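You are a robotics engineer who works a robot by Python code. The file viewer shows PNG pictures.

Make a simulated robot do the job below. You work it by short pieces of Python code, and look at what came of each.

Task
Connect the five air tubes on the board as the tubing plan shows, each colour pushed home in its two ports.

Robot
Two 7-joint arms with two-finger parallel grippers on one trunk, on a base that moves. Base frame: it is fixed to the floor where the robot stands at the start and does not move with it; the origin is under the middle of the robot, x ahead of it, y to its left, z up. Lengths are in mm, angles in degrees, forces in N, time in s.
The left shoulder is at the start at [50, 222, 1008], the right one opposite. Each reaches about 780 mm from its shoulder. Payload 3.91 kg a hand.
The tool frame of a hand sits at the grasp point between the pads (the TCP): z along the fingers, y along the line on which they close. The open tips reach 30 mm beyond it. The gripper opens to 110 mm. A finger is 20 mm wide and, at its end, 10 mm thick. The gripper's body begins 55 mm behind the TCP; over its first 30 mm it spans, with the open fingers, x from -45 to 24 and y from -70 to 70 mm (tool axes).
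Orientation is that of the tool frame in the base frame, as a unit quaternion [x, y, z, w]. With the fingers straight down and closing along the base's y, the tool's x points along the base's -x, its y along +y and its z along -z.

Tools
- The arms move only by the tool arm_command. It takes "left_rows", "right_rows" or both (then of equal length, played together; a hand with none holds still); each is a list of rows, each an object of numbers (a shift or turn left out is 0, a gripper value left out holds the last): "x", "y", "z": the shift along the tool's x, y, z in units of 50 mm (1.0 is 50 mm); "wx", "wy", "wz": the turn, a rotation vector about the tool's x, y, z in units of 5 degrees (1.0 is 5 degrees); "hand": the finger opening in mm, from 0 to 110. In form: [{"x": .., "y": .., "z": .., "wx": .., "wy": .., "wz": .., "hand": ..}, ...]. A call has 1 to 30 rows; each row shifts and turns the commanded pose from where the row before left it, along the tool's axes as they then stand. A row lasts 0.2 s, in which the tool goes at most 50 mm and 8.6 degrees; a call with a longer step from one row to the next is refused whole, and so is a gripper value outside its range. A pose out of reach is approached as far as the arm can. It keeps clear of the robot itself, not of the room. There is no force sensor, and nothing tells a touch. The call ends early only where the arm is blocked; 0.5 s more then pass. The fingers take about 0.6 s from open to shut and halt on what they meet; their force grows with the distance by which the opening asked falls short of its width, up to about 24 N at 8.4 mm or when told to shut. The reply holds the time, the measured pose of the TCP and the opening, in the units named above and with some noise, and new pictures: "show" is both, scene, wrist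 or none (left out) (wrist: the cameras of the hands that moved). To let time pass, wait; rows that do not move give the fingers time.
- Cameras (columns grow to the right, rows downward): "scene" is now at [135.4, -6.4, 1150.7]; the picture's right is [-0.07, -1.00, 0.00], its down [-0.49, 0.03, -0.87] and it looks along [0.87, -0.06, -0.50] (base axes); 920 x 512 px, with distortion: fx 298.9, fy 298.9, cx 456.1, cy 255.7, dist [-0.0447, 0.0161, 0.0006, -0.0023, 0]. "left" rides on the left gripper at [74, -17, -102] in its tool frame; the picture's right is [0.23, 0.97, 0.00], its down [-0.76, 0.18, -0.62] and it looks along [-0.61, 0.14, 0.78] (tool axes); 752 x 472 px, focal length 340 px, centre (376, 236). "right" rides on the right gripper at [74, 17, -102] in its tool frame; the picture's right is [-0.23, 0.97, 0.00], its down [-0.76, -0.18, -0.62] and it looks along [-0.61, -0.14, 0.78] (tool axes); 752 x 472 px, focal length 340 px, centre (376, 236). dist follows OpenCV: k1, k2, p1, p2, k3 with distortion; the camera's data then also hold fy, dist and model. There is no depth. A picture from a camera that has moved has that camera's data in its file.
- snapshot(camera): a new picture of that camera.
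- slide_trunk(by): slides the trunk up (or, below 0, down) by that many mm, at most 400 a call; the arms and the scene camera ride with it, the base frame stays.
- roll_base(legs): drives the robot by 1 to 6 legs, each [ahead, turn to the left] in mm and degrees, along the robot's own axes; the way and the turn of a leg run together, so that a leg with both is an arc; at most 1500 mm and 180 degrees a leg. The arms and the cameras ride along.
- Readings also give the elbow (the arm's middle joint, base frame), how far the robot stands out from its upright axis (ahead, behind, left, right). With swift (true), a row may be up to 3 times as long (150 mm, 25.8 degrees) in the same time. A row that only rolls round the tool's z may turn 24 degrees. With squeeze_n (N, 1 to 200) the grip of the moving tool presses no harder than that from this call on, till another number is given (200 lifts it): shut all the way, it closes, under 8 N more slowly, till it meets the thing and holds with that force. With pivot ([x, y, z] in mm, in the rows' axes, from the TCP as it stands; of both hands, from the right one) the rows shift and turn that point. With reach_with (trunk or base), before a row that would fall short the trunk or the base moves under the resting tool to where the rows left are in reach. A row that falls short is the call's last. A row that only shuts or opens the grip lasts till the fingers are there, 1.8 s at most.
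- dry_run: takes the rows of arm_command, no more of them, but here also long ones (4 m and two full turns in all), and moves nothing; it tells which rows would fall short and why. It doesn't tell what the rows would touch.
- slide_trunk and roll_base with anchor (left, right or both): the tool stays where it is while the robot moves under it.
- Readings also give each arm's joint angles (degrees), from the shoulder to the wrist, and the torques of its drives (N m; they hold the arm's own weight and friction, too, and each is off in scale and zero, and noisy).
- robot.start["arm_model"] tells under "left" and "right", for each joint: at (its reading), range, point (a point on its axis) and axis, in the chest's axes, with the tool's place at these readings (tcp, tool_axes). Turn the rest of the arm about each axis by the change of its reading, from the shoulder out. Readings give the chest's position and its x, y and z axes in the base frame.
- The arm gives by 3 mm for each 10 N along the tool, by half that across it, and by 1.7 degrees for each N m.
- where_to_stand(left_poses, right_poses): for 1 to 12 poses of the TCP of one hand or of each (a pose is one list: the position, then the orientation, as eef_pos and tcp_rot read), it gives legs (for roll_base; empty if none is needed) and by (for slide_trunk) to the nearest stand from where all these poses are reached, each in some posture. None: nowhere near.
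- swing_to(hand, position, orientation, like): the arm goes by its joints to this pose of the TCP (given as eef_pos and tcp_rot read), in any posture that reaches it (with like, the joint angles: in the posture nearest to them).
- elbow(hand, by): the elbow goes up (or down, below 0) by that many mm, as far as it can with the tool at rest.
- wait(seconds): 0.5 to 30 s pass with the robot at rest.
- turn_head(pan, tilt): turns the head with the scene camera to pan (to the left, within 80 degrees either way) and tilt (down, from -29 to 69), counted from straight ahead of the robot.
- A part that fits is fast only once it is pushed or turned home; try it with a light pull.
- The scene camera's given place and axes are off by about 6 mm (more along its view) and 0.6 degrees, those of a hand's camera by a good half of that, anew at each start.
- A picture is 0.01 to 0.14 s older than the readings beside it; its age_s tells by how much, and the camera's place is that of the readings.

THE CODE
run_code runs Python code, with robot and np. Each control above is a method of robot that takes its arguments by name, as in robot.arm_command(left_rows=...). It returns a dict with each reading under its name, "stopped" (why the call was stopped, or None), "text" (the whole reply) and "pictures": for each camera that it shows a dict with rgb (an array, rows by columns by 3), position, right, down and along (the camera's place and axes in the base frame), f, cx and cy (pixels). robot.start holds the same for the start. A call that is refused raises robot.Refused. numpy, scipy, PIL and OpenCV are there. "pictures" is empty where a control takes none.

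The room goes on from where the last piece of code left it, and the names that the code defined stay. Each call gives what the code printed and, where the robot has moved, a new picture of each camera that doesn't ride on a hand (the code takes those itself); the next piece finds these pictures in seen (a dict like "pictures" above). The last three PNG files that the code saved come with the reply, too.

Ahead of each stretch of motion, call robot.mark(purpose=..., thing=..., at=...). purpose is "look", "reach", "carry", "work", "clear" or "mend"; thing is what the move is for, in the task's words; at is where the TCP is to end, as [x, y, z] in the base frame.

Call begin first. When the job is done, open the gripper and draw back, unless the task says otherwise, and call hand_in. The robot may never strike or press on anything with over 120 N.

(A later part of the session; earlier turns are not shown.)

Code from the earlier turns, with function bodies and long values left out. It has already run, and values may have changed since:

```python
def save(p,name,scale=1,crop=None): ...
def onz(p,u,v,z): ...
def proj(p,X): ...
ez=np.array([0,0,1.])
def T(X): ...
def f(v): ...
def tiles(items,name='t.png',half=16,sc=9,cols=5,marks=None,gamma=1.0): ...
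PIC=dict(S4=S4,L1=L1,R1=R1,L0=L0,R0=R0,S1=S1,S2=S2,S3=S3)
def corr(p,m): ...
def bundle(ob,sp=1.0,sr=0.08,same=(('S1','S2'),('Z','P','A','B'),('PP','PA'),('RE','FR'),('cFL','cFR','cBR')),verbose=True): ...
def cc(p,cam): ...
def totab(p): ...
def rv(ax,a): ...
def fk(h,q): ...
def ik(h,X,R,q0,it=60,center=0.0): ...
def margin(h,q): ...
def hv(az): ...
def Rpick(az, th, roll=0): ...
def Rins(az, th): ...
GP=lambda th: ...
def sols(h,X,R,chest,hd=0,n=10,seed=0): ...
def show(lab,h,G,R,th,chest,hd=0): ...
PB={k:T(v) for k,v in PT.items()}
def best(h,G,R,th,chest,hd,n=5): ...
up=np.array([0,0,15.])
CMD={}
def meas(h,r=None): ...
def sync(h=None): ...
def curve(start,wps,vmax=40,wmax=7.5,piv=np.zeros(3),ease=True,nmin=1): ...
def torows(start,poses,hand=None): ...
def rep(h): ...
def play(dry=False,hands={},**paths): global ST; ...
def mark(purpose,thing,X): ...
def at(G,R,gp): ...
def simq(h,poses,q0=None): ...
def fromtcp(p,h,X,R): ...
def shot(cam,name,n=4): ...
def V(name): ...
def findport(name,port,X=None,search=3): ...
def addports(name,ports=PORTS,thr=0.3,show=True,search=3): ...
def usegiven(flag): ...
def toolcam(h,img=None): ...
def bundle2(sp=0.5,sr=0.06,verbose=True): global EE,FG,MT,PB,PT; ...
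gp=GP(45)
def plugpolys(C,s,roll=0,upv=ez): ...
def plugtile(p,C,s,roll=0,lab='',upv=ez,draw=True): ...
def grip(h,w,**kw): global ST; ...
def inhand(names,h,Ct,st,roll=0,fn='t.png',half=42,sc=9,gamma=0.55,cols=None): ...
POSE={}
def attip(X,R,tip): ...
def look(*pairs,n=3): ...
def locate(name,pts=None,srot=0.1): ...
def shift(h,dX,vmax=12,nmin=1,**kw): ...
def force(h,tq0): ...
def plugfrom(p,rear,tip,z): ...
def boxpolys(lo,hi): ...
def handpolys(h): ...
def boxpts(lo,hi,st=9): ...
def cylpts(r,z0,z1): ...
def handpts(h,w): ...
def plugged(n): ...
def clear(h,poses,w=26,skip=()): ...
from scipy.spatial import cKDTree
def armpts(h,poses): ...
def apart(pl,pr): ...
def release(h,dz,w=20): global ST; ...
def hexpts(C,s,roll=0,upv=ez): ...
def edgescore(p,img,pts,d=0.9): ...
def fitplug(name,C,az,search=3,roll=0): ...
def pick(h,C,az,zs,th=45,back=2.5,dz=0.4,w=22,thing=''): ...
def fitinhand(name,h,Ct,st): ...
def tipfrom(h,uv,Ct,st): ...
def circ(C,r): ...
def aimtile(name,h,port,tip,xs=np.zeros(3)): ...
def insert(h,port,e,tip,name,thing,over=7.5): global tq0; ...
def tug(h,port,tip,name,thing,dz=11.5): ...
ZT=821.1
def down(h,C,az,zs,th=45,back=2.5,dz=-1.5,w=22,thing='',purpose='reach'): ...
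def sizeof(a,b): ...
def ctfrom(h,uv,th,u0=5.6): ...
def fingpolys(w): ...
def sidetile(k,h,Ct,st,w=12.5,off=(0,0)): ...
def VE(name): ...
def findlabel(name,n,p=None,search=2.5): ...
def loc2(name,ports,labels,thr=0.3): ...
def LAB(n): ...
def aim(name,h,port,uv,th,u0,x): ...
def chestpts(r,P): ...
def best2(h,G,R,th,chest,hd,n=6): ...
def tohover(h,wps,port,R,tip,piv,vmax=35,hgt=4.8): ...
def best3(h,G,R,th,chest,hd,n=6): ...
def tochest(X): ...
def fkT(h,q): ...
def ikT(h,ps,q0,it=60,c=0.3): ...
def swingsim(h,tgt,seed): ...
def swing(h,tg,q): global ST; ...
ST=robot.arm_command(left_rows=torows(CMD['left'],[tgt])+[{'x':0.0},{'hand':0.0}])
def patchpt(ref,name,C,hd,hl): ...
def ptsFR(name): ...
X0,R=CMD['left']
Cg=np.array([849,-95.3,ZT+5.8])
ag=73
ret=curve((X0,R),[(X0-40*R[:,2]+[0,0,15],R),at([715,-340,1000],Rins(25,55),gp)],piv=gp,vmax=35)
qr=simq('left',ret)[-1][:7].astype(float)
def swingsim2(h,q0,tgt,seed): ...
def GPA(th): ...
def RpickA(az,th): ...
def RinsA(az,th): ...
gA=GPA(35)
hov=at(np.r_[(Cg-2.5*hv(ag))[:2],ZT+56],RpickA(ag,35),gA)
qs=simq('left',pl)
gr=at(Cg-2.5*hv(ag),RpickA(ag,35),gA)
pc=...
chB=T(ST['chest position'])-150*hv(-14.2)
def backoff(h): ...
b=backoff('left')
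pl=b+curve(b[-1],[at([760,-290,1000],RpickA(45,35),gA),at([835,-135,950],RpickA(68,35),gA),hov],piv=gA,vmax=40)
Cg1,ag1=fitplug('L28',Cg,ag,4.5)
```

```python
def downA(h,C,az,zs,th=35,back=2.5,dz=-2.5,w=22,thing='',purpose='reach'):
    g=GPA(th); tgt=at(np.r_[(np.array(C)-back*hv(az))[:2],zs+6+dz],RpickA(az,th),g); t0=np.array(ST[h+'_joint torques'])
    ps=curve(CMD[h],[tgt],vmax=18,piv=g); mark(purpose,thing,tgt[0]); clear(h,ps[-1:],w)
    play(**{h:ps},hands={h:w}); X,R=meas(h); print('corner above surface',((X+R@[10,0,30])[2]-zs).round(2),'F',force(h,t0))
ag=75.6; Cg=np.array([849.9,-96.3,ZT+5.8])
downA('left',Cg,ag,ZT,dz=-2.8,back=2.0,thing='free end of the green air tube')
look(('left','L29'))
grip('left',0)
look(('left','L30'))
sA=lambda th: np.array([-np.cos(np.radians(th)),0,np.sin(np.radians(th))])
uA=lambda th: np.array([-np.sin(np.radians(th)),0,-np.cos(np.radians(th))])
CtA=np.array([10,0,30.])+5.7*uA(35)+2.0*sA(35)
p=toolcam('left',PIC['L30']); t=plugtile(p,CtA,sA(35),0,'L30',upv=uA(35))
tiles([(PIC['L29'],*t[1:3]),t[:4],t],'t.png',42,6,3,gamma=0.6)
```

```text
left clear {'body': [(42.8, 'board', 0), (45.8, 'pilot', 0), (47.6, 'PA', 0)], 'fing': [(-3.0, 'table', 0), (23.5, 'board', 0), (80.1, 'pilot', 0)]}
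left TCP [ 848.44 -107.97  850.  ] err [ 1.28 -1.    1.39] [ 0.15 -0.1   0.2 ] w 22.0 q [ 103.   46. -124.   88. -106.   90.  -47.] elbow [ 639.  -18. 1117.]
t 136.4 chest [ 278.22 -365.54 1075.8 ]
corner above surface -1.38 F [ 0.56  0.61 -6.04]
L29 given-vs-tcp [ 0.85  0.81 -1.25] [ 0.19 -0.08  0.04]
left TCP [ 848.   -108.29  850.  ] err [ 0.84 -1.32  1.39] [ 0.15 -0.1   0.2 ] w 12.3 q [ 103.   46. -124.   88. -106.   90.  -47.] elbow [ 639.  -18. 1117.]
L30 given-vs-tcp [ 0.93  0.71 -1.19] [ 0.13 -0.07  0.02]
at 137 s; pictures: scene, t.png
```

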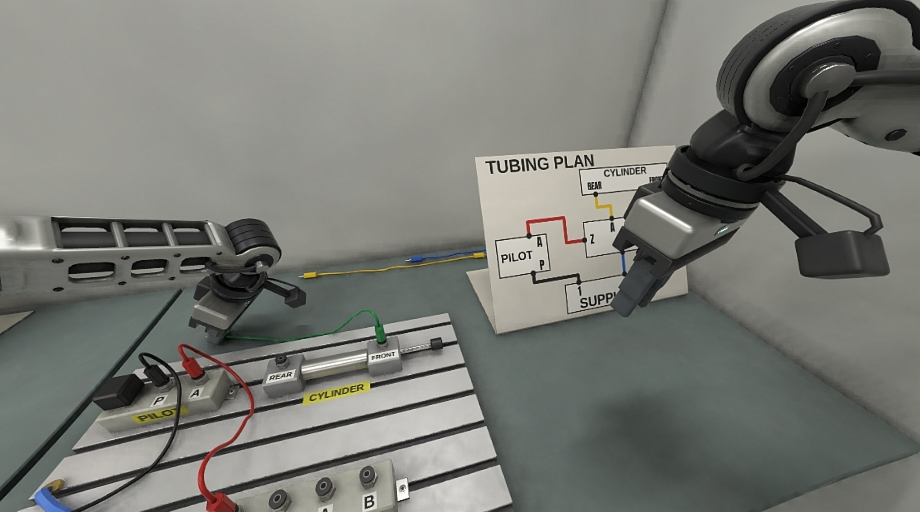

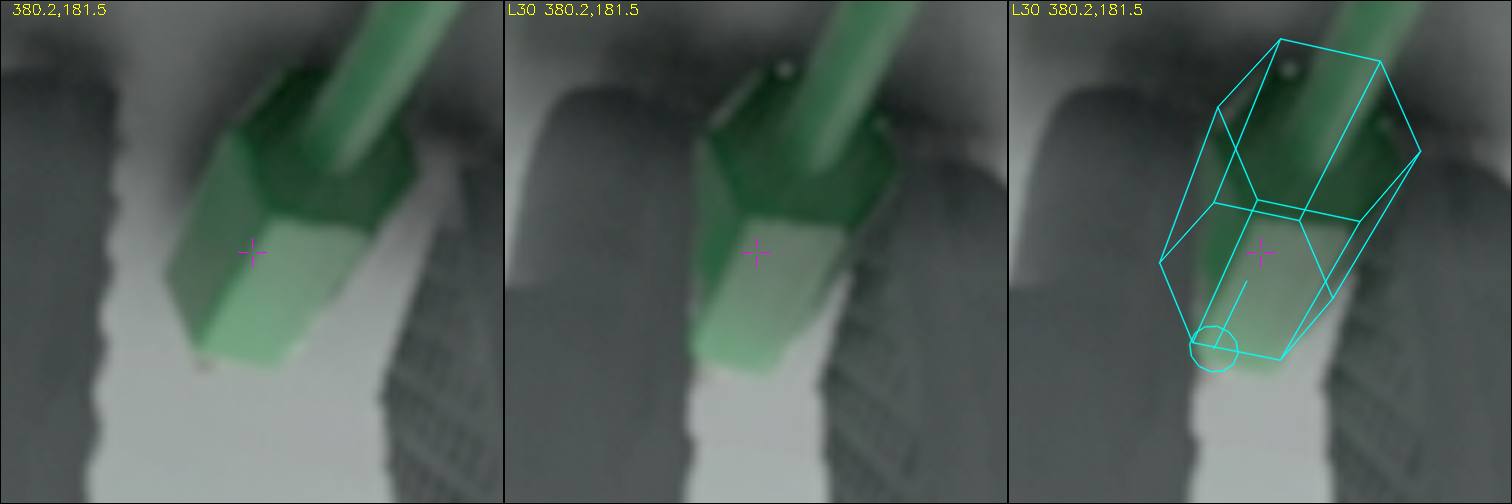

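```python
CtA=np.array([10,0,30.])+5.7*uA(35)+4.6*sA(35)
pc=curve(CMD['left'],[at([840,-112,885],RpickA(ag+3,32),gA),at([745,-225,1080],Rpick(-55,0),gA),at([690,-365,1060],RinsA(5,62),gA)],piv=gA,vmax=35)
print(len(pc),[int(np.linalg.norm(X+R@gA-PB['FR']-[0,0,30])) for X,R in pc]); apart(pc,[CMD['right']])
mark('carry','green air tube to main valve port B',pc[-1][0])
play(left=pc)
look(('left','L31'),('scene','S27'),n=4)
def sidetileA(k,h,Ct,th,off=(0,0),full=True):
    X,R=POSE[k][h]; p=V(k); t=plugtile(p,X+R@Ct,R@sA(th),0,k,upv=R@uA(th))
    return t[:4]+([q+off for q in (t[4] if full else t[4][-2:])]+([] if k[0]!='S' else [proj(p,X+q@R.T)+off for q in fingpolys(13.3)]),)
a=sidetileA('L31','left',CtA,35); b=sidetileA('L30','left',CtA,35); tiles([a[:4],a,b],'t2.png',42,6,3,gamma=0.6)
a=sidetileA('S27','left',CtA,35,full=False); tiles([a[:4],a],'t.png',28,12,2,gamma=0.7)
```

```text
21 [306, 294, 279, 265, 254, 245, 239, 236, 234, 231, 225, 215, 206, 197, 189, 181, 173, 166, 159, 154, 151]
apart [381 375 371 373 375 368 367 369 368 355 342 327 311 294 276 257 236 212 188 169 159]
left TCP [ 672.27 -366.47 1078.8 ] err [-0.23  0.06 -0.27] [ 0.11  0.13 -0.43] w 12.3 q [ 145.   26. -112.  117.  -72.   81.  100.] elbow [ 568.  -92. 1297.]
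t 141.5 chest [ 278.15 -364.9  1080.  ]
L31 given-vs-tcp [-0.24 -0.47 -1.37] [ 0.06  0.07 -0.17]
at 142 s; pictures: scene, t2.png, t.png
```

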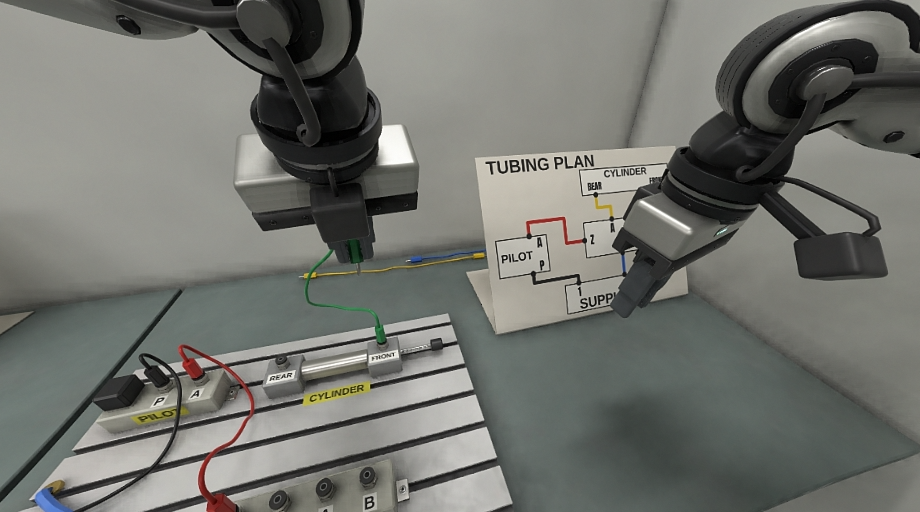

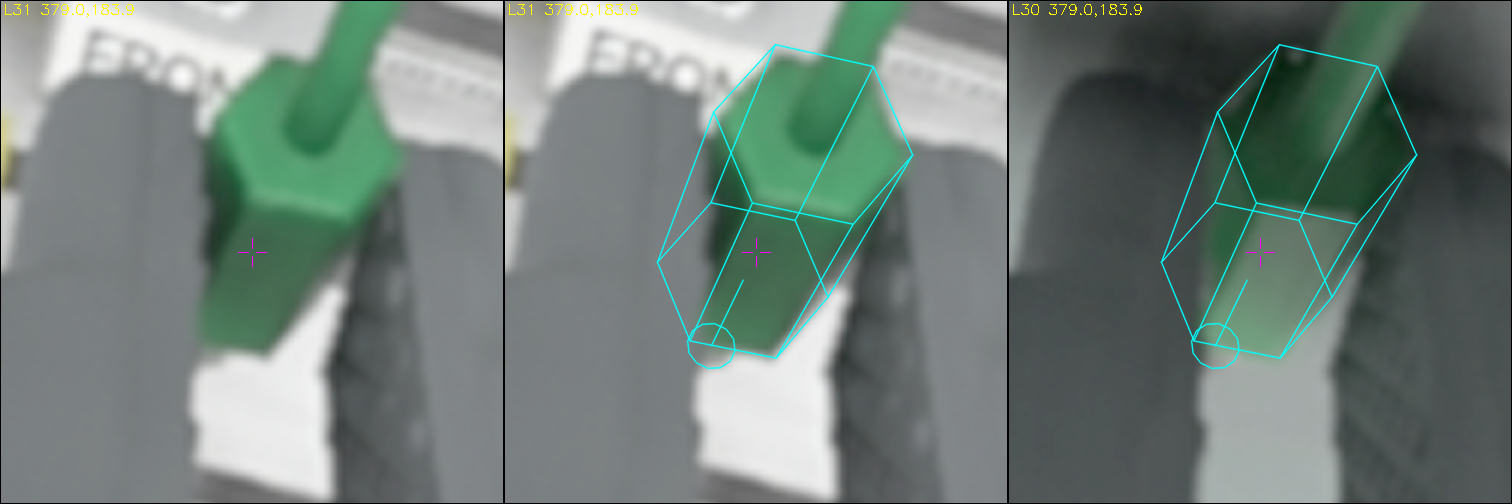

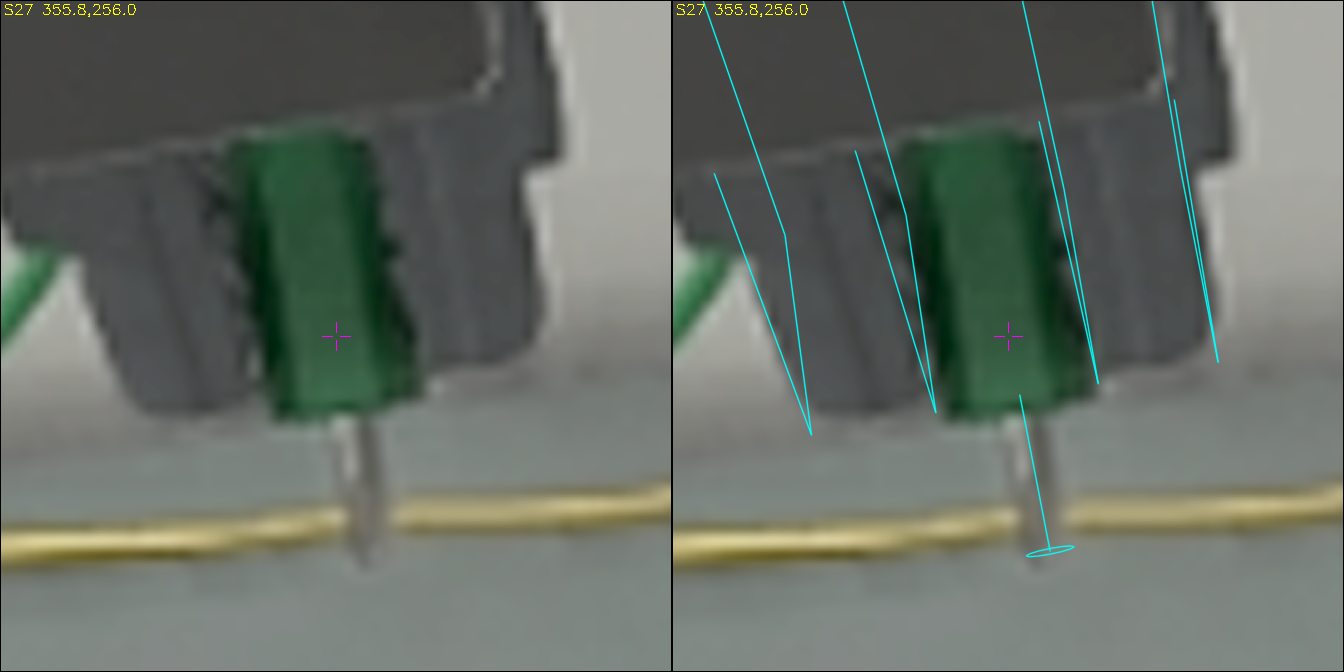

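```python
CtA=np.array([10,0,30.])+5.0*uA(35)+6.2*sA(35); tipA=CtA+25.9*sA(35)+[0,-0.5,0]
mark('carry','green air tube to main valve port B',CMD['left'][0]-150*hv(-14.2))
r=robot.roll_base(legs=[[-150,0]],anchor='right'); ST=r; sync(); rep('left');rep('right'); print(r['stopped'],r['robot x, y, heading'],T(r['chest position']),r['t'])
ps=curve(CMD['left'],[attip(PB['B']+[0,0,70],RinsA(22,38),tipA),attip(PB['B']+[0,0,30],RinsA(25,35),tipA)],piv=gA,vmax=30)
print(simq('left',ps)[::2]); clear('left',ps,13); apart(ps,[CMD['right']]); clear('left',[attip(PB['B']+[0,0,-14],RinsA(25,35),tipA)],13); play(dry=True,left=ps+[attip(PB['B']+[0,0,-21],RinsA(25,35),tipA)]);
```

```text
left TCP [ 526.38 -329.02 1078.3 ] err [0. 0. 0.] [0. 0. 0.] w 12.3 q [ 146.   26. -112.  117.  -71.   80.  100.] elbow [ 420.  -56. 1302.]
right TCP [ 589.56 -641.71 1024.8 ] err [0. 0. 0.] [0. 0. 0.] w 20.1 q [ 111.   39.  -96.   84.  -78.   90. -164.] elbow [ 305. -779. 1160.]
None [286.6, -201.8, 18.6] [ 132.84 -327.11 1076.9 ] 145.0
[[ 142   25 -109  118  -76   84  105   26    0    0  434  -62 1291]
 [ 138   15 -111  120  -86   88  124   24    0    0  446 -114 1288]
 [ 132    2 -117  119  -94   93  144   22    0    0  453 -187 1271]
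 [ 127   -3 -120  118  -97   95  151   20    0    0  464 -215 1246]]
left clear {'body': [(108.9, 'valve', 6), (110.5, 'B', 6), (120.0, 'board', 6)], 'fing': [(45.3, 'B', 6), (49.9, 'A', 6), (59.7, 'valve', 6)]}
apart [199 191 183 173 166 165 167]
left clear {'body': [(72.6, 'valve', 0), (76.4, 'board', 0), (82.3, 'B', 0)], 'fing': [(1.3, 'B', 0), (15.7, 'valve', 0), (20.1, 'A', 0)]}
DRY 8 every row is in reach
at 145 s; pictures: scene
```

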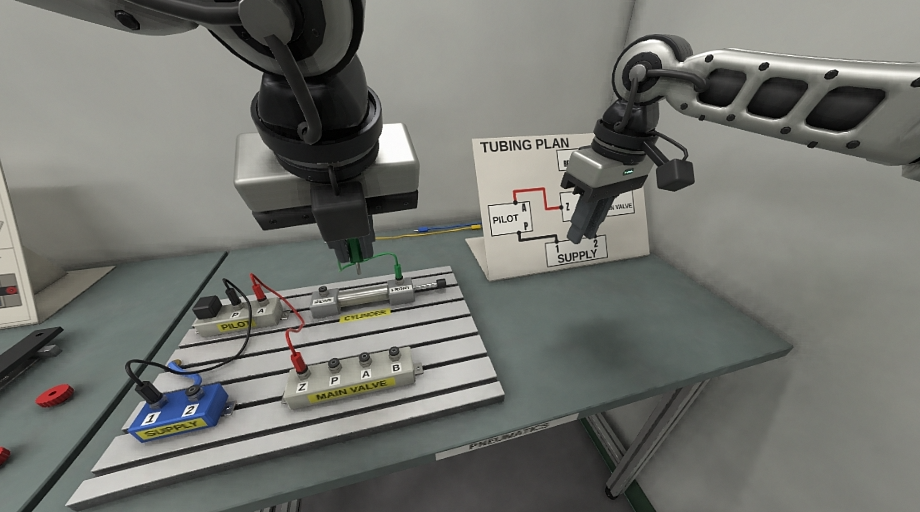

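```python
mark('carry','green air tube to main valve port B',ps[-1][0])
play(left=ps)
look(('left','L32'),('scene','S28'))
x=loc2('L32',['B','A','P'],['B','A','P']); X,R=meas('left'); print('tip vis',X+x[:3]+R@tipA-PB['B'])
a=aimtile('L32','left','B',tipA,x[:3]); tiles([a[:4],a],'t.png',55,6,2,gamma=0.8); save(PIC['L32'],'l.png',1.5)
```

```text
left TCP [ 529.38 -358.4   955.6 ] err [-0.6   0.24  2.53] [-0.14 -0.1   0.08] w 12.3 q [ 137.  -10. -127.  118.  -89.   82.  151.] elbow [ 416. -241. 1283.]
t 146.7 chest [ 133.17 -327.32 1077.  ]
L32 given-vs-tcp [-1.36  0.94 -0.81] [0.1  0.03 0.08]
B [-4.34  0.17] 0.48 | A [1.51 0.04] 0.01 | P [1.32 0.15] 0.01 | lab B [-1.07 -0.92] 0 | lab A [1.43 0.02] 32 | lab P [1.25 0.17] 33 | 
L32 shift [-1.12  0.14 -0.61] rot [ 0.01  0.03 -0.03] sd [0.39 0.38 0.58] res [-0.11  0.11  0.04 -0.11 -0.08  0.1   0.12 -0.06]
tip vis [-1.67  0.31 31.93]
at 147 s; pictures: scene, t.png, l.png
```

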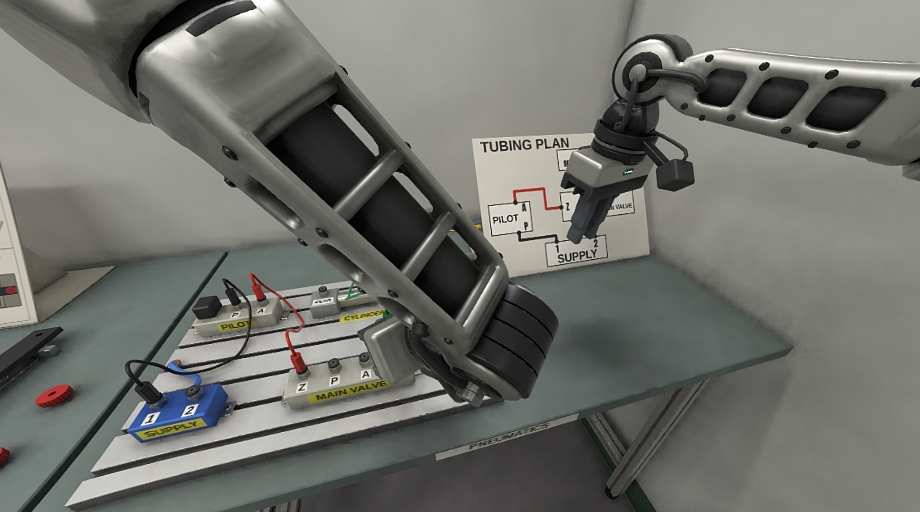

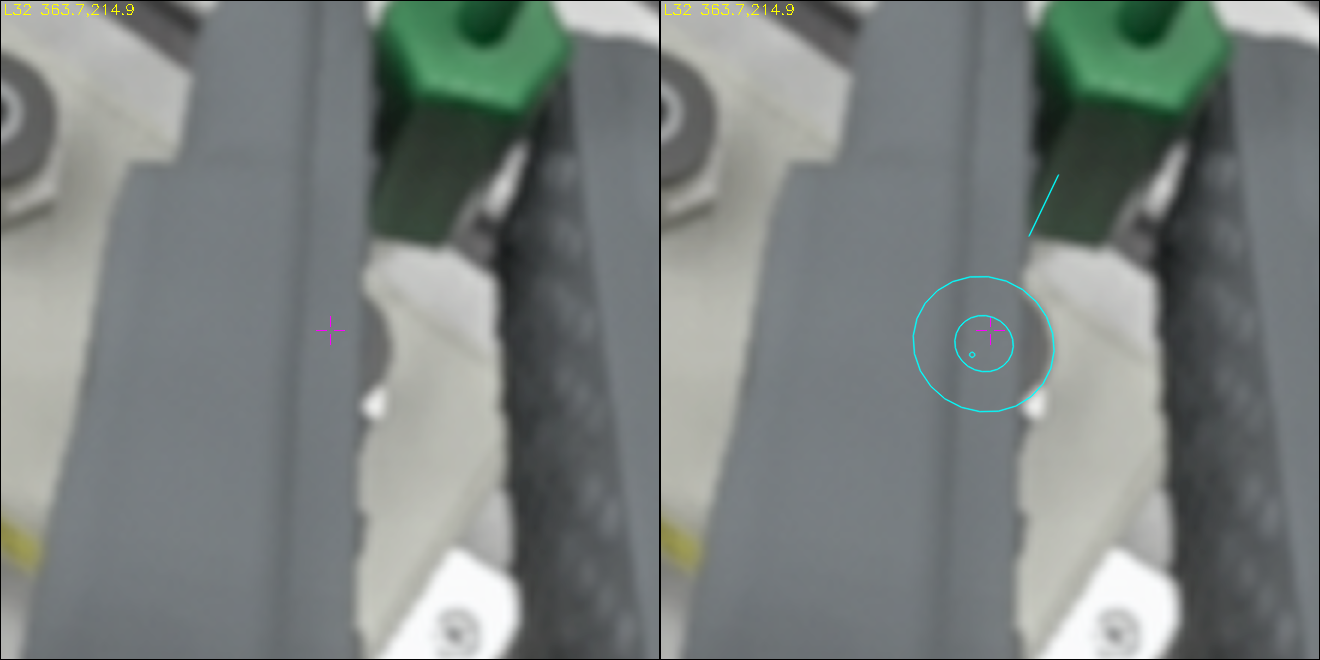

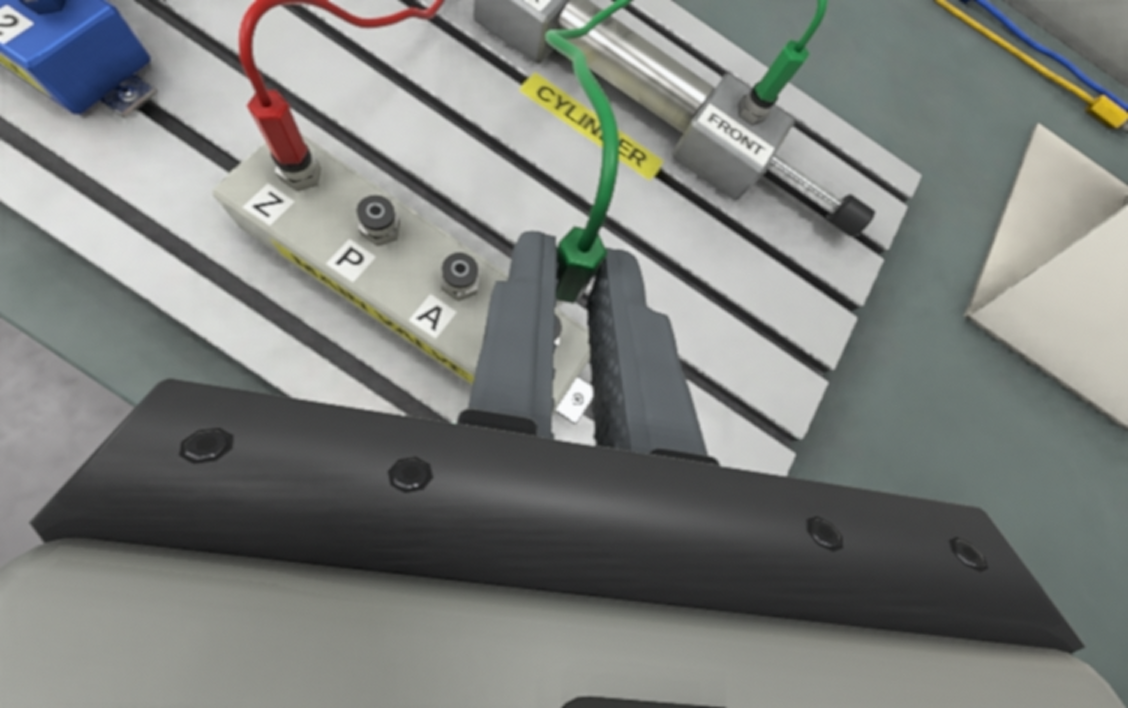

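```python
x=loc2('L32',['A','P'],['A','P','Z']); X,R=meas('left'); e=X+x[:3]+R@tipA-PB['B']; print(e)
dX=np.array([-e[0]*0.7,-e[1]*0.7,-25.5]); mark('carry','green air tube to main valve port B',CMD['left'][0]+dX)
shift('left',dX,vmax=9)
look(('left','L33'))
x=loc2('L33',['A','P'],['A','P','Z']); X,R=meas('left'); e=X+x[:3]+R@tipA-PB['B']; print('tip vis',e)
a=aimtile('L33','left','B',tipA,x[:3]); b=sidetileA('L33','left',CtA,35); tiles([a[:4],a[:4]+(a[4]+b[4],)],'t.png',46,7,2,gamma=0.7)
```

```text
A [1.51 0.04] 0.01 | P [1.32 0.15] 0.01 | lab A [1.43 0.02] 32 | lab P [1.25 0.17] 33 | lab Z [1.43 0.35] 31 | 
L32 shift [-1.08  0.17 -0.65] rot [-0.01  0.03 -0.  ] sd [0.38 0.34 0.47] res [-0.09  0.1   0.06 -0.17 -0.08  0.08  0.12 -0.12 -0.03  0.14]
[-1.63  0.35 31.88]
left TCP [ 531.41 -358.75  928.1 ] err [0.29 0.13 0.53] [-0.13  0.06  0.06] w 12.3 q [ 128.   -8. -126.  117.  -96.   88.  154.] elbow [ 450. -236. 1248.]
t 148.0 chest [ 132.09 -328.65 1076.8 ]
L33 given-vs-tcp [ 0.07  0.38 -1.34] [-0.06  0.09  0.05]
A [ 0.96 -0.53] 0.01 | P [ 0.75 -0.66] 0.01 | lab A [ 1.04 -0.52] 38 | lab P [ 0.8  -0.63] 38 | lab Z [ 1.01 -0.62] 37 | 
L33 shift [-0.96  0.43  0.28] rot [ 0.01  0.02 -0.01] sd [0.34 0.28 0.4 ] res [-0.07  0.1   0.09 -0.23 -0.1   0.16  0.11 -0.19 -0.05  0.18]
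tip vis [0.42 0.25 5.26]
at 148 s; pictures: scene, t.png
```

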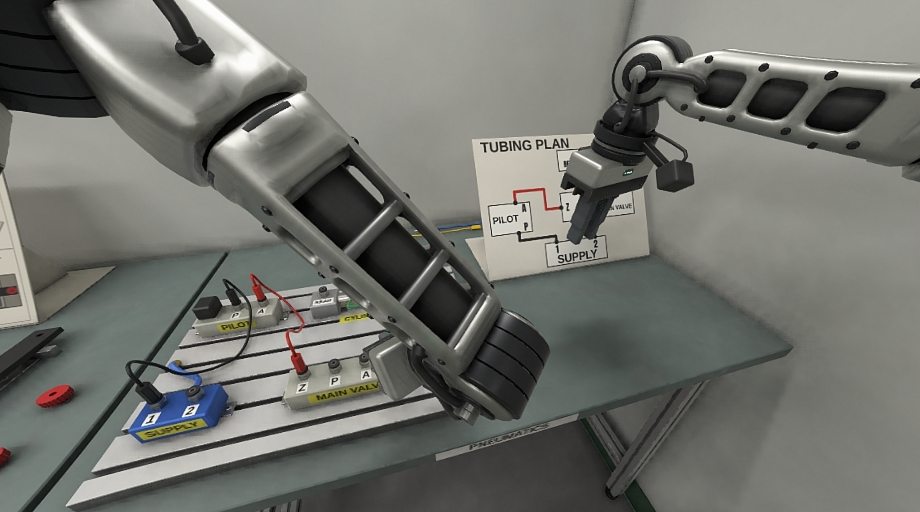

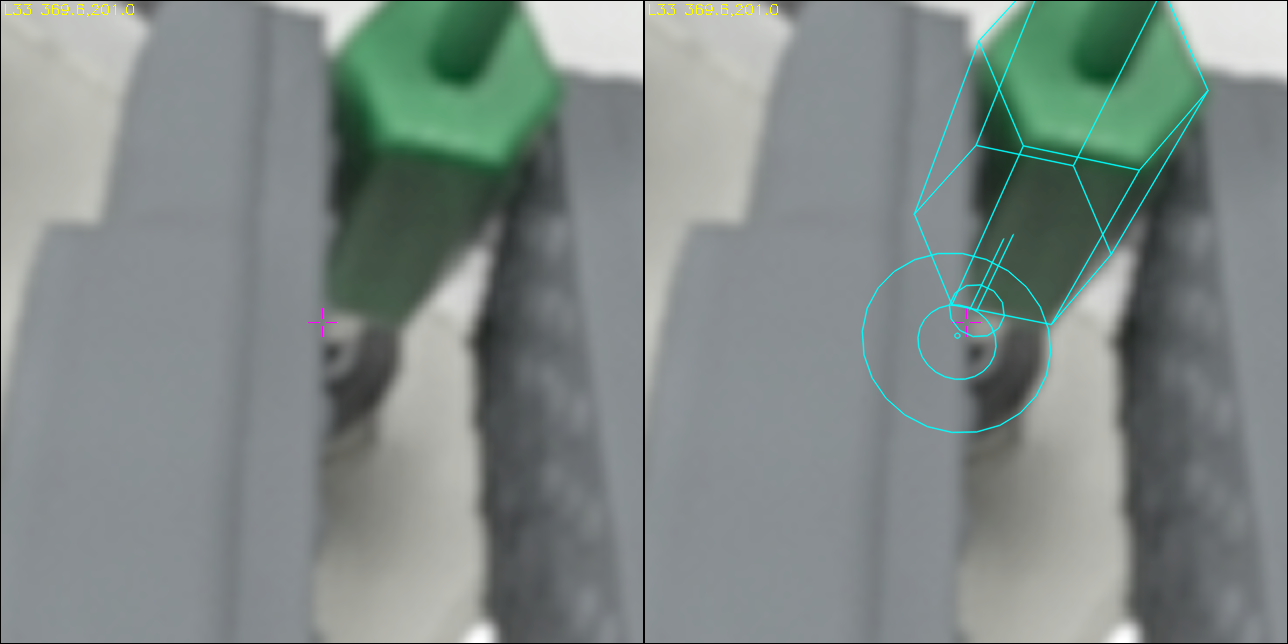

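```python
insert('left','B',e,tipA,'L34','green air tube into main valve port B',over=7.0)
x=loc2('L34',['A','P'],['A','P','Z']); X,R=meas('left'); print('tip vis',X+x[:3]+R@tipA-PB['B'])
a=aimtile('L34','left','B',tipA,x[:3]); b=sidetileA('L34','left',CtA,35); tiles([(PIC['L33'],376,185),(PIC['L34'],376,185),(PIC['L34'],376,185,'',a[4]+b[4])],'t.png',42,6,3,gamma=0.6)
```

```text
left TCP [ 530.03 -359.05  909.1 ] err [-0.67  0.08  7.39] [ 0.35 -1.21  0.27] w 12.3 q [ 122.   -8. -127.  116. -100.   92.  156.] elbow [ 465. -243. 1222.]
t 150.2 chest [ 132.16 -328.34 1075.8 ]
L34 given-vs-tcp [-0.05  0.83 -0.35] [ 0.04 -0.11  0.02]
tip read [  0.86  -0.06 -13.42] F [ -3.34  -1.29 -15.9 ]
A [ 0.89 -0.49] 0.01 | P [ 0.71 -0.4 ] 0.01 | lab A [ 0.84 -0.53] 39 | lab P [ 0.69 -0.47] 40 | lab Z [ 0.86 -0.3 ] 39 | 
L34 shift [-0.62  0.61 -0.32] rot [ 0.01  0.02 -0.01] sd [0.31 0.25 0.36] res [-0.07  0.09  0.17 -0.16 -0.11  0.07  0.04 -0.18 -0.06  0.18]
tip vis [  0.23   0.55 -13.74]
at 150 s; pictures: scene, t.png
```

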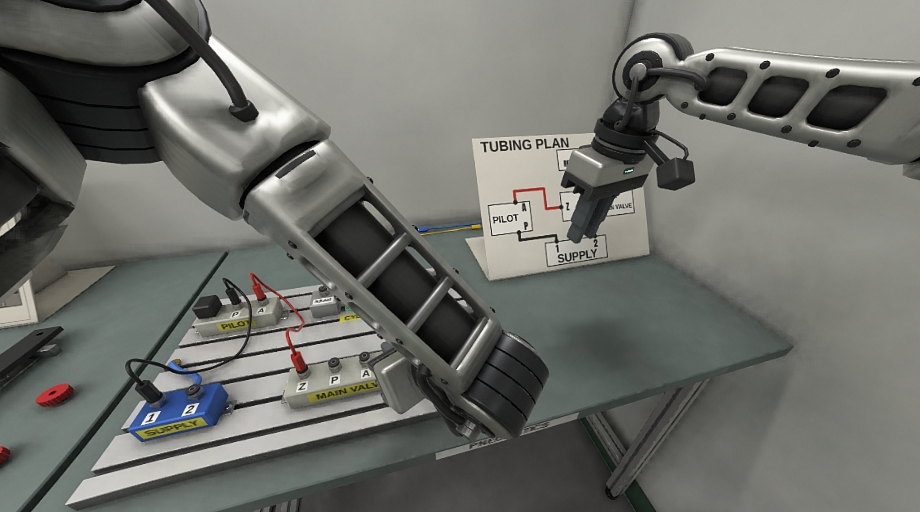

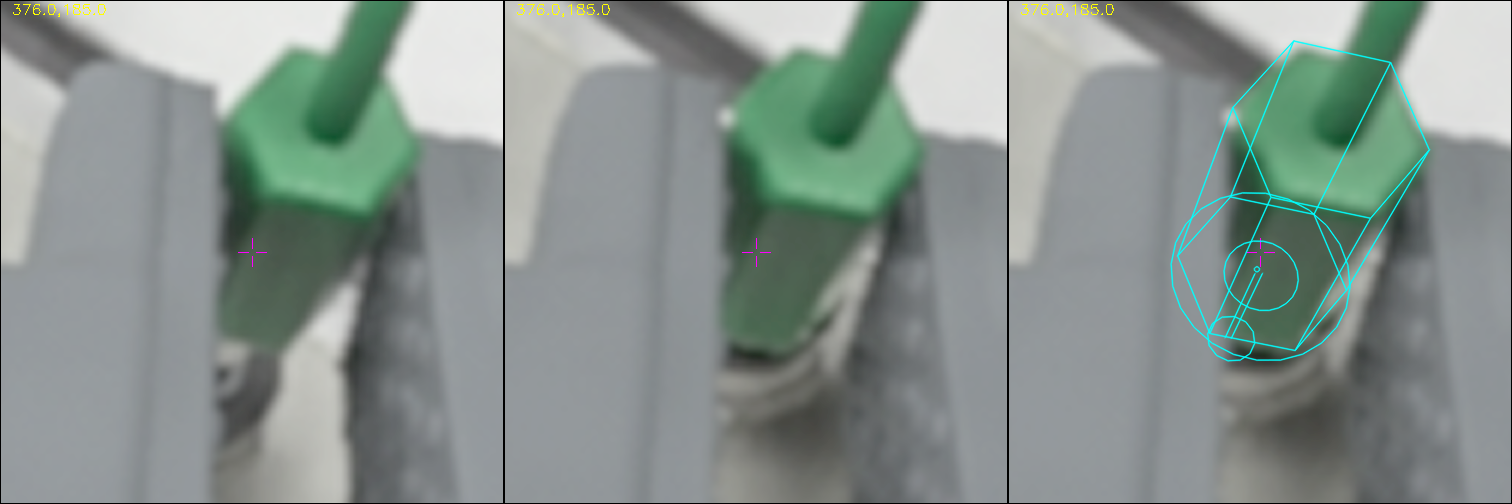

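```python
tug('left','B',tipA,'L35','green air tube at main valve port B',dz=10)
x=loc2('L35',['A','P'],['A','P','Z']); X,R=meas('left'); print('tip vis',X+x[:3]+R@tipA-PB['B'])
tiles([(PIC[k],376,190,k) for k in ['L34','L35']],'t.png',34,8,2,gamma=0.6)
Cy=np.array([1001.0,-222.3,ZT+5.8]); Rc=rv(ez,np.radians(-14.2)); chF=np.array([278,-365,1076.])
for azz in (50,55,60):
  for th in (38,45):
    g=GPA(th); tg=at(Cy-2*hv(azz),RpickA(azz,th),g)
    q,ep,er,P=ik('left',Rc.T@(tg[0]-chF),Rc.T@tg[1],[85,20,-100,45,-130,80,-80],60,0.3); print(azz,th,q.round(),ep.round(1),(Rc@P[3]+chF).round(),end=' '); clear('left',[tg],32,skip=('table',))
```

```text
left TCP [ 530.81 -357.65  909.4 ] err [ 0.11  1.48 -2.31] [-0.06  0.31 -0.03] w 12.3 q [ 123.   -7. -126.  117.  -99.   91.  156.] elbow [ 470. -237. 1227.]
t 151.4 chest [ 133.07 -327.49 1075.7 ]
L35 given-vs-tcp [-0.85  2.2  -0.75] [-0.03  0.   -0.01]
tip read [  0.61   0.93 -13.81] F [-7.27 -1.74 11.73]
A [0.68 0.38] 0.01 | P [0.51 0.4 ] 0.01 | lab A [0.69 0.39] 39 | lab P [0.47 0.37] 40 | lab Z [0.69 0.56] 40 | 
L35 shift [-0.52 -0.25 -0.17] rot [-0.02  0.01 -0.01] sd [0.31 0.25 0.35] res [-0.06  0.09  0.09 -0.22 -0.08  0.17  0.08 -0.24 -0.04  0.23]
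tip vis [  0.09   0.69 -13.98]
50 38 [  88.   16. -106.   39. -117.   78.  -85.] 0.0 [ 679. -170. 1058.] left clear {'body': [(8.3, 'wall', 0), (110.8, 'board', 0), (163.2, 'cyl', 0)], 'fing': [(6.2, 'wall', 0), (153.3, 'board', 0), (205.7, 'cyl', 0)]}
50 45 [  88.   16. -110.   43. -122.   79.  -79.] 0.0 [ 678. -173. 1057.] left clear {'body': [(15.0, 'wall', 0), (101.3, 'board', 0), (141.2, 'plugFR', 0)], 'fing': [(7.3, 'wall', 0), (146.4, 'board', 0), (200.3, 'cyl', 0)]}
55 38 [  86.   12. -106.   31. -116.   79.  -85.] 0.0 [ 677. -194. 1052.] left clear {'body': [(3.3, 'wall', 0), (122.1, 'board', 0), (168.7, 'card10', 0)], 'fing': [(5.8, 'wall', 0), (155.3, 'board', 0), (207.9, 'cyl', 0)]}
55 45 [  86.   11. -109.   34. -121.   81.  -79.] 0.0 [ 676. -197. 1049.] left clear {'body': [(9.3, 'wall', 0), (113.5, 'board', 0), (151.0, 'card10', 0)], 'fing': [(6.7, 'wall', 0), (149.0, 'board', 0), (203.0, 'cyl', 0)]}
60 38 [  84.    4. -104.   15. -116.   80.  -88.] 0.4 [ 669. -232. 1042.] left clear {'body': [(-1.5, 'wall', 0), (128.1, 'board', 0), (162.3, 'card10', 0)], 'fing': [(5.6, 'wall', 0), (157.8, 'board', 0), (210.5, 'cyl', 0)]}
60 45 [  84.    4. -108.   19. -120.   81.  -83.] 0.1 [ 668. -234. 1037.] left clear {'body': [(3.8, 'wall', 0), (120.6, 'board', 0), (143.4, 'card10', 0)], 'fing': [(6.4, 'wall', 0), (152.0, 'board', 0), (206.1, 'cyl', 0)]}
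at 151 s; pictures: scene, t.png
```

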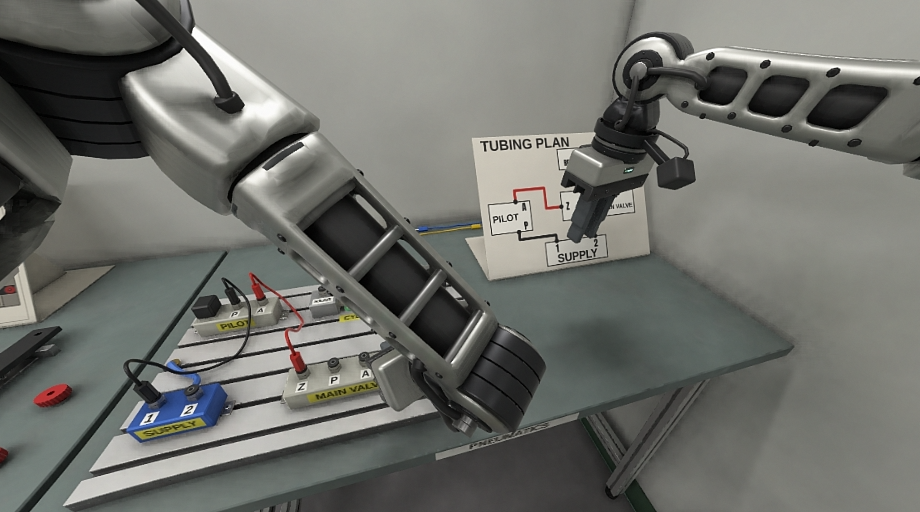

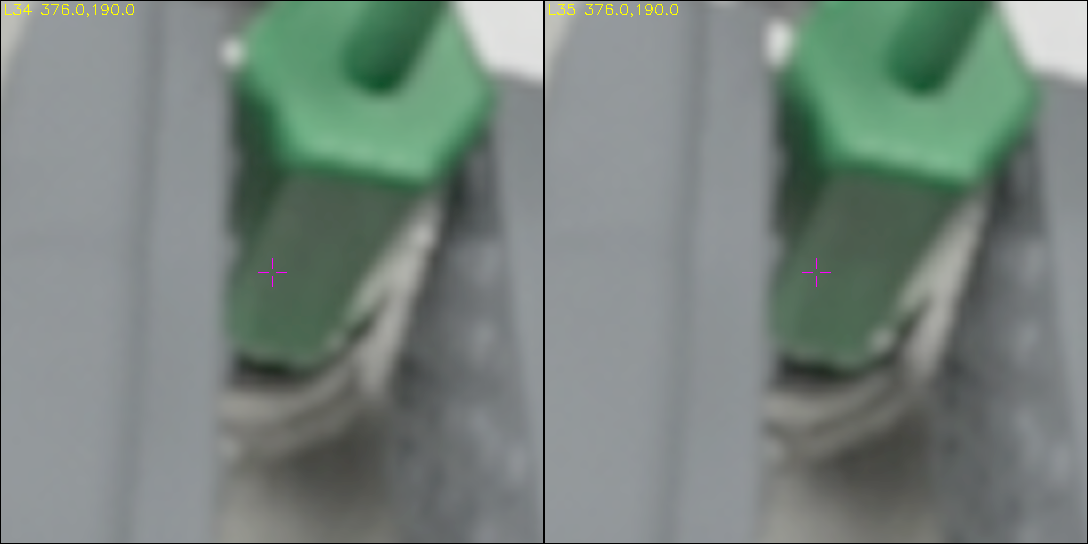

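```python
plugged('B')
X,R=CMD['left']; mark('clear','green air tube at main valve port B',[560,-300,1040])
release('left',-2.3)
b=backoff('left')
pl=b+curve(b[-1],[at([555,-290,1010],Rpick(-35,12),gA)],piv=gA,vmax=40)
print(len(pl));print(simq('left',pl)[::3]); clear('left',pl,20)
play(left=pl)
mark('reach','yellow air tube',CMD['left'][0]+152*hv(-14.2))
r=robot.roll_base(legs=[[152,0]],anchor='right'); ST=r; sync(); rep('left');rep('right'); print(r['stopped'],r['robot x, y, heading'],T(r['chest position']),r['t'])
g44=GPA(44)
hov=at(Cy-2*hv(53)+[-8,-6,50],RpickA(53,44),g44)
pl=curve(CMD['left'],[at([840,-285,990],Rpick(-95,-15),g44),at([960,-245,920],RpickA(56,40),g44),hov],piv=g44,vmax=40)
print(len(pl));print(simq('left',pl)[::3]); clear('left',pl,32); play(dry=True,left=pl+[at(Cy-2*hv(53)+[0,0,-3],RpickA(53,44),g44)]);
```

```text
left TCP [ 529.65 -359.28  911.1 ] err [-1.06 -0.15  1.69] [-0.11  0.31  0.06] w 20.1 q [ 123.   -7. -126.  116.  -99.   91.  155.] elbow [ 470. -237. 1227.]
14
[[ 121   -6 -123  117  -99   96  155   17    0    0  473 -233 1220]
 [ 127    0 -117  122  -97   93  146   22    0    0  467 -202 1247]
 [ 128   20 -112  129  -97   85  119   15    0    0  478  -98 1247]
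 [ 125   37 -104  127  -88   82   85   17    0    0  475  -15 1216]
 [ 122   45  -98  118  -74   85   54   26    0    0  468   21 1193]]
left clear {'body': [(78.3, 'plugB', 0), (84.8, 'valve', 0), (87.1, 'board', 0)], 'fing': [(0.8, 'plugB', 0), (13.7, 'B', 0), (25.3, 'valve', 0)]}
left TCP [ 544.13 -284.33 1034.7 ] err [-1.34 -1.    1.53] [ 0.1   0.13 -0.  ] w 20.1 q [ 130.   45. -107.  117.  -69.   81.   48.] elbow [ 457.   24. 1220.]
t 155.4 chest [ 132.72 -328.22 1077.2 ]
left TCP [ 693.13 -318.78 1033.3 ] err [0. 0. 0.] [0. 0. 0.] w 20.1 q [ 131.   44. -108.  117.  -68.   80.   48.] elbow [ 598.  -13. 1220.]
right TCP [ 592.82 -640.71 1024.2 ] err [0. 0. 0.] [0. 0. 0.] w 20.1 q [ 117.   57.  -93.  122.  -73.   91. -143.] elbow [ 373. -865. 1157.]
None [434.6, -155.6, 18.7] [ 281.   -364.71 1077.3 ] 159.1
17
[[ 128   44 -105  115  -69   82   44   29    0    0  606  -16 1212]
 [ 121   41 -103  101  -68   91   15   24    0    0  625  -35 1197]
 [ 119   34 -108   84  -68   97  -17   18    0    0  641  -71 1198]
 [ 117   24 -114   70  -74  100  -45   15    0    0  652 -118 1198]
 [ 111   19 -117   61  -91   96  -65   19    0    0  665 -150 1173]
 [  97   16 -115   49 -112   86  -77   29    0    0  680 -169 1106]]
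left clear {'body': [(18.7, 'wall', 16), (84.7, 'table', 16), (123.3, 'board', 16)], 'fing': [(14.8, 'wall', 16), (49.6, 'table', 16), (93.1, 'plugFR', 2)]}
DRY 18 every row is in reach
at 159 s; pictures: scene
```

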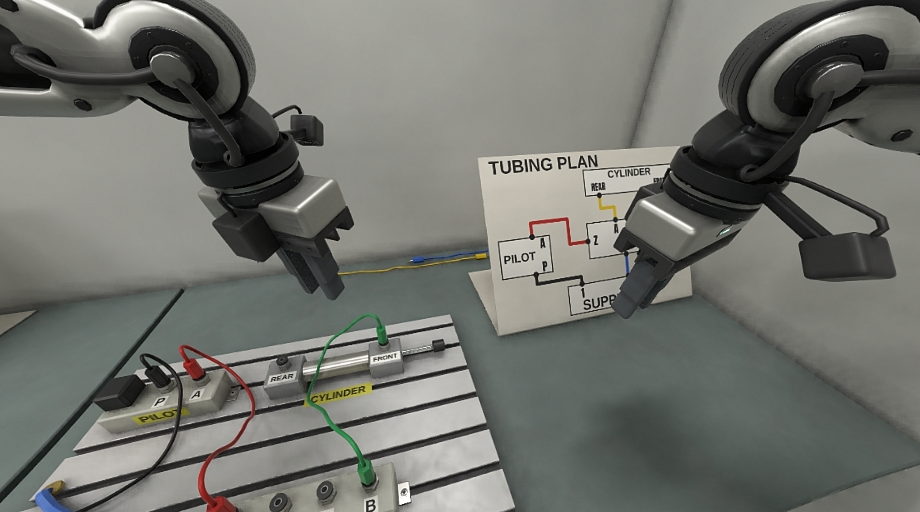

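```python
look(('left','L36'),('scene','S29'))
mark('reach','yellow air tube',hov[0])
play(left=pl,hands={'left':32})
look(('left','L37'),('scene','S30'))
Cy1,ay1=fitplug('L37',Cy,87,4)
print('wall',[onz(V('L37'),u/1.5,v/1.5,820.8) for u,v in [(300,100)]])
tiles([plugtile(V('L37'),Cy1,hv(ay1))],'t.png',46,8,1,gamma=0.7); save(PIC['L37'],'l.png',1.5); save(PIC['L36'],'l2.png',1.5)
```

```text
L36 given-vs-tcp [0.97 2.13 0.22] [ 0.11 -0.02  0.08]
left TCP [ 984.12 -240.    899.6 ] err [0.53 0.8  0.17] [ 0.14  0.1  -0.  ] w 31.9 q [  99.   13. -125.   46. -104.   80.  -76.] elbow [ 679. -180. 1110.]
t 162.9 chest [ 281.27 -365.6  1077.2 ]
L37 given-vs-tcp [ 0.84 -1.02  0.6 ] [ 0.18  0.01 -0.14]
L37 C [ 999.65 -223.38  826.9 ] az 86.1 score 7.4
wall [array([1106.58, -247.  ,  820.8 ])]
at 163 s; pictures: scene, t.png, l.png, l2.png
```

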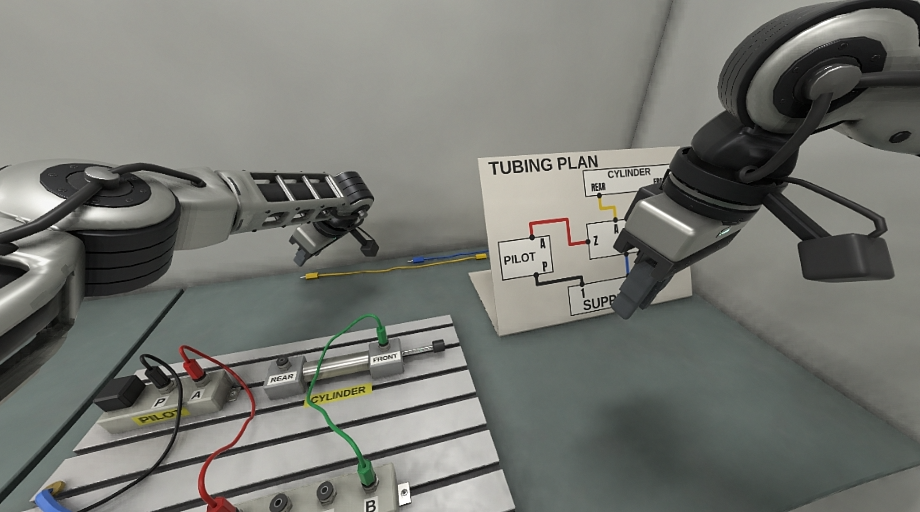

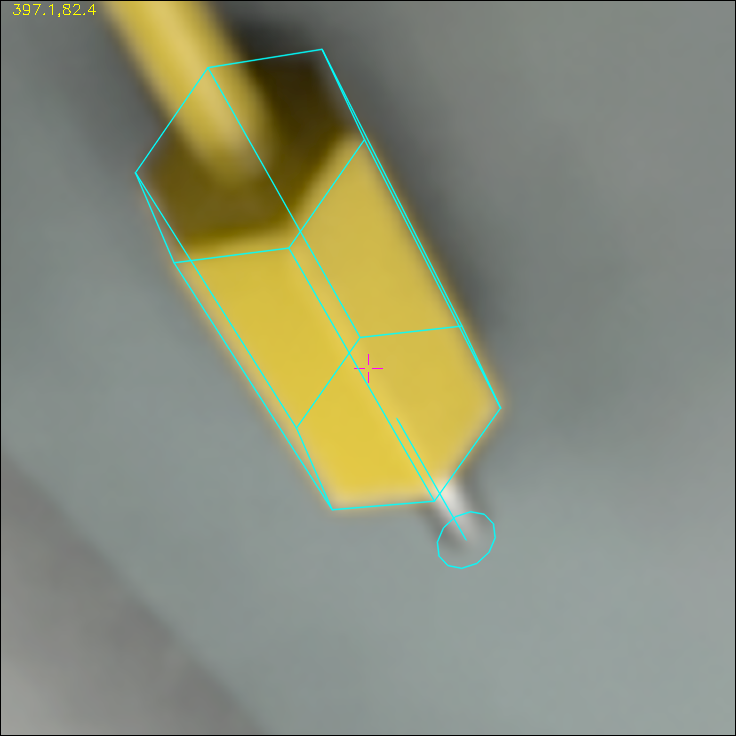

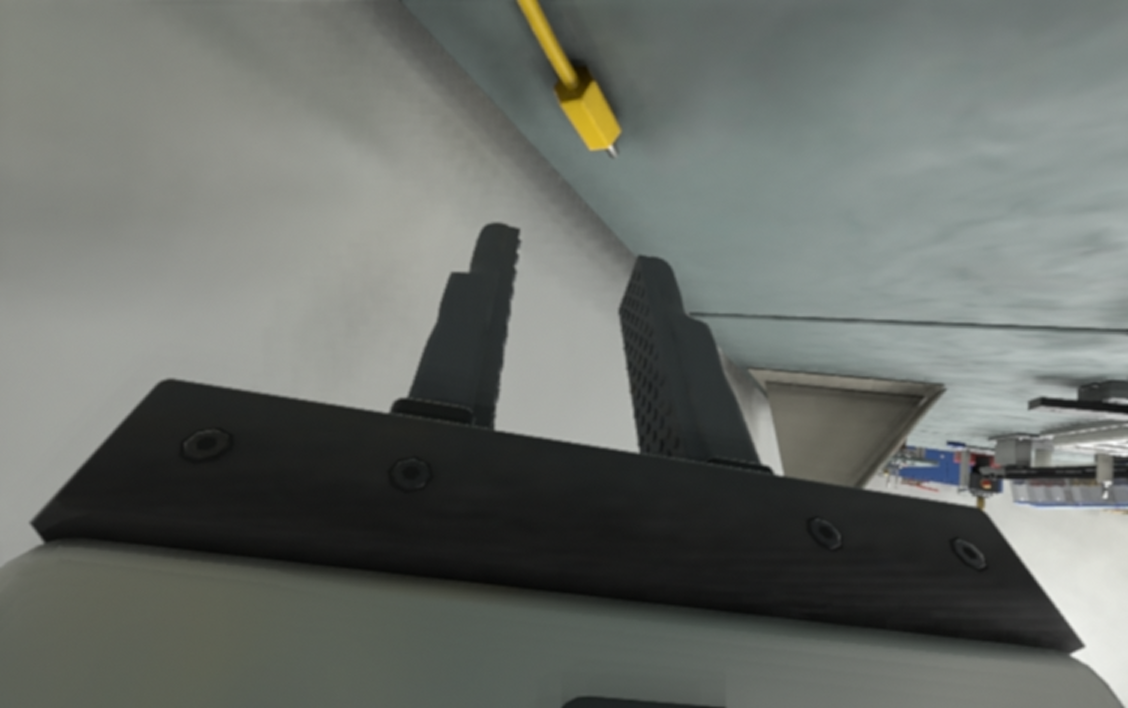

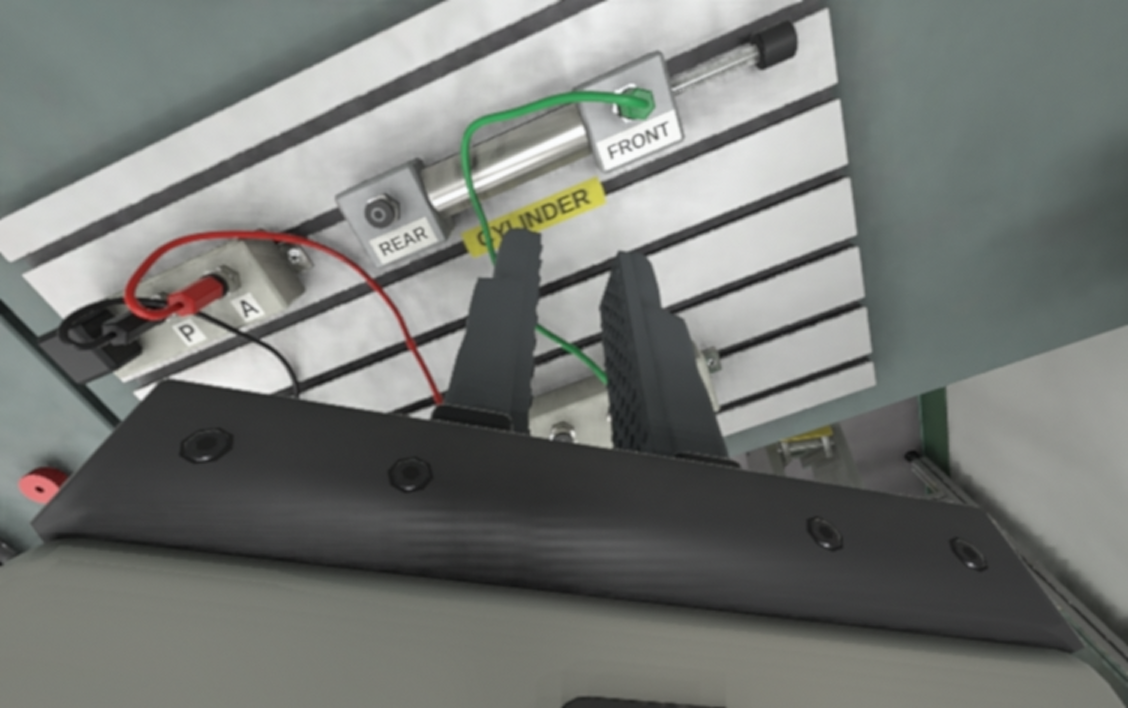

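```python
print('wall',[onz(V('L37'),u/1.5,v/1.5,820.8) for u,v in [(403,0),(520,127),(636,255)]])
Cy=np.array([999.6,-223.0,ZT+5.8]); th=44
tgt=at(np.r_[(Cy-1.5*hv(86.5))[:2],ZT+6-2.8],RpickA(54,44),g44); t0=np.array(ST['left_joint torques'])
mid=(tgt[0]+[-1,-0.7,18],tgt[1])
ps=curve(CMD['left'],[mid,tgt],vmax=16,piv=g44); clear('left',ps,32)
mark('reach','yellow air tube',tgt[0]); play(left=ps); X,R=meas('left'); print('corner',(X+R@[10,0,30])[2]-ZT,'F',force('left',t0))
look(('left','L38'))
tiles([(PIC['L38'],378,185,'L38')],'t.png',70,6,1,gamma=0.7)
```

```text
wall [array([1032.69, -269.13,  820.8 ]), array([1032.41, -212.59,  820.8 ]), array([1032.92,  -87.25,  820.8 ])]
left clear {'body': [(9.9, 'wall', 4), (32.1, 'table', 4), (111.2, 'board', 4)], 'fing': [(-3.0, 'table', 4), (7.0, 'wall', 4), (148.3, 'board', 4)]}
left TCP [ 992.95 -237.71  848.7 ] err [ 1.47 -2.17  1.87] [-0.11  0.06 -0.12] w 31.9 q [  91.    9. -126.   36. -105.   75.  -77.] elbow [ 680. -202. 1070.]
t 164.3 chest [ 281.1  -365.49 1077.2 ]
corner -0.956601820053379 F [ 0.07  0.18 -0.99]
L38 given-vs-tcp [-0.2  -0.46 -0.85] [-0.02  0.   -0.05]
at 164 s; pictures: scene, t.png
```

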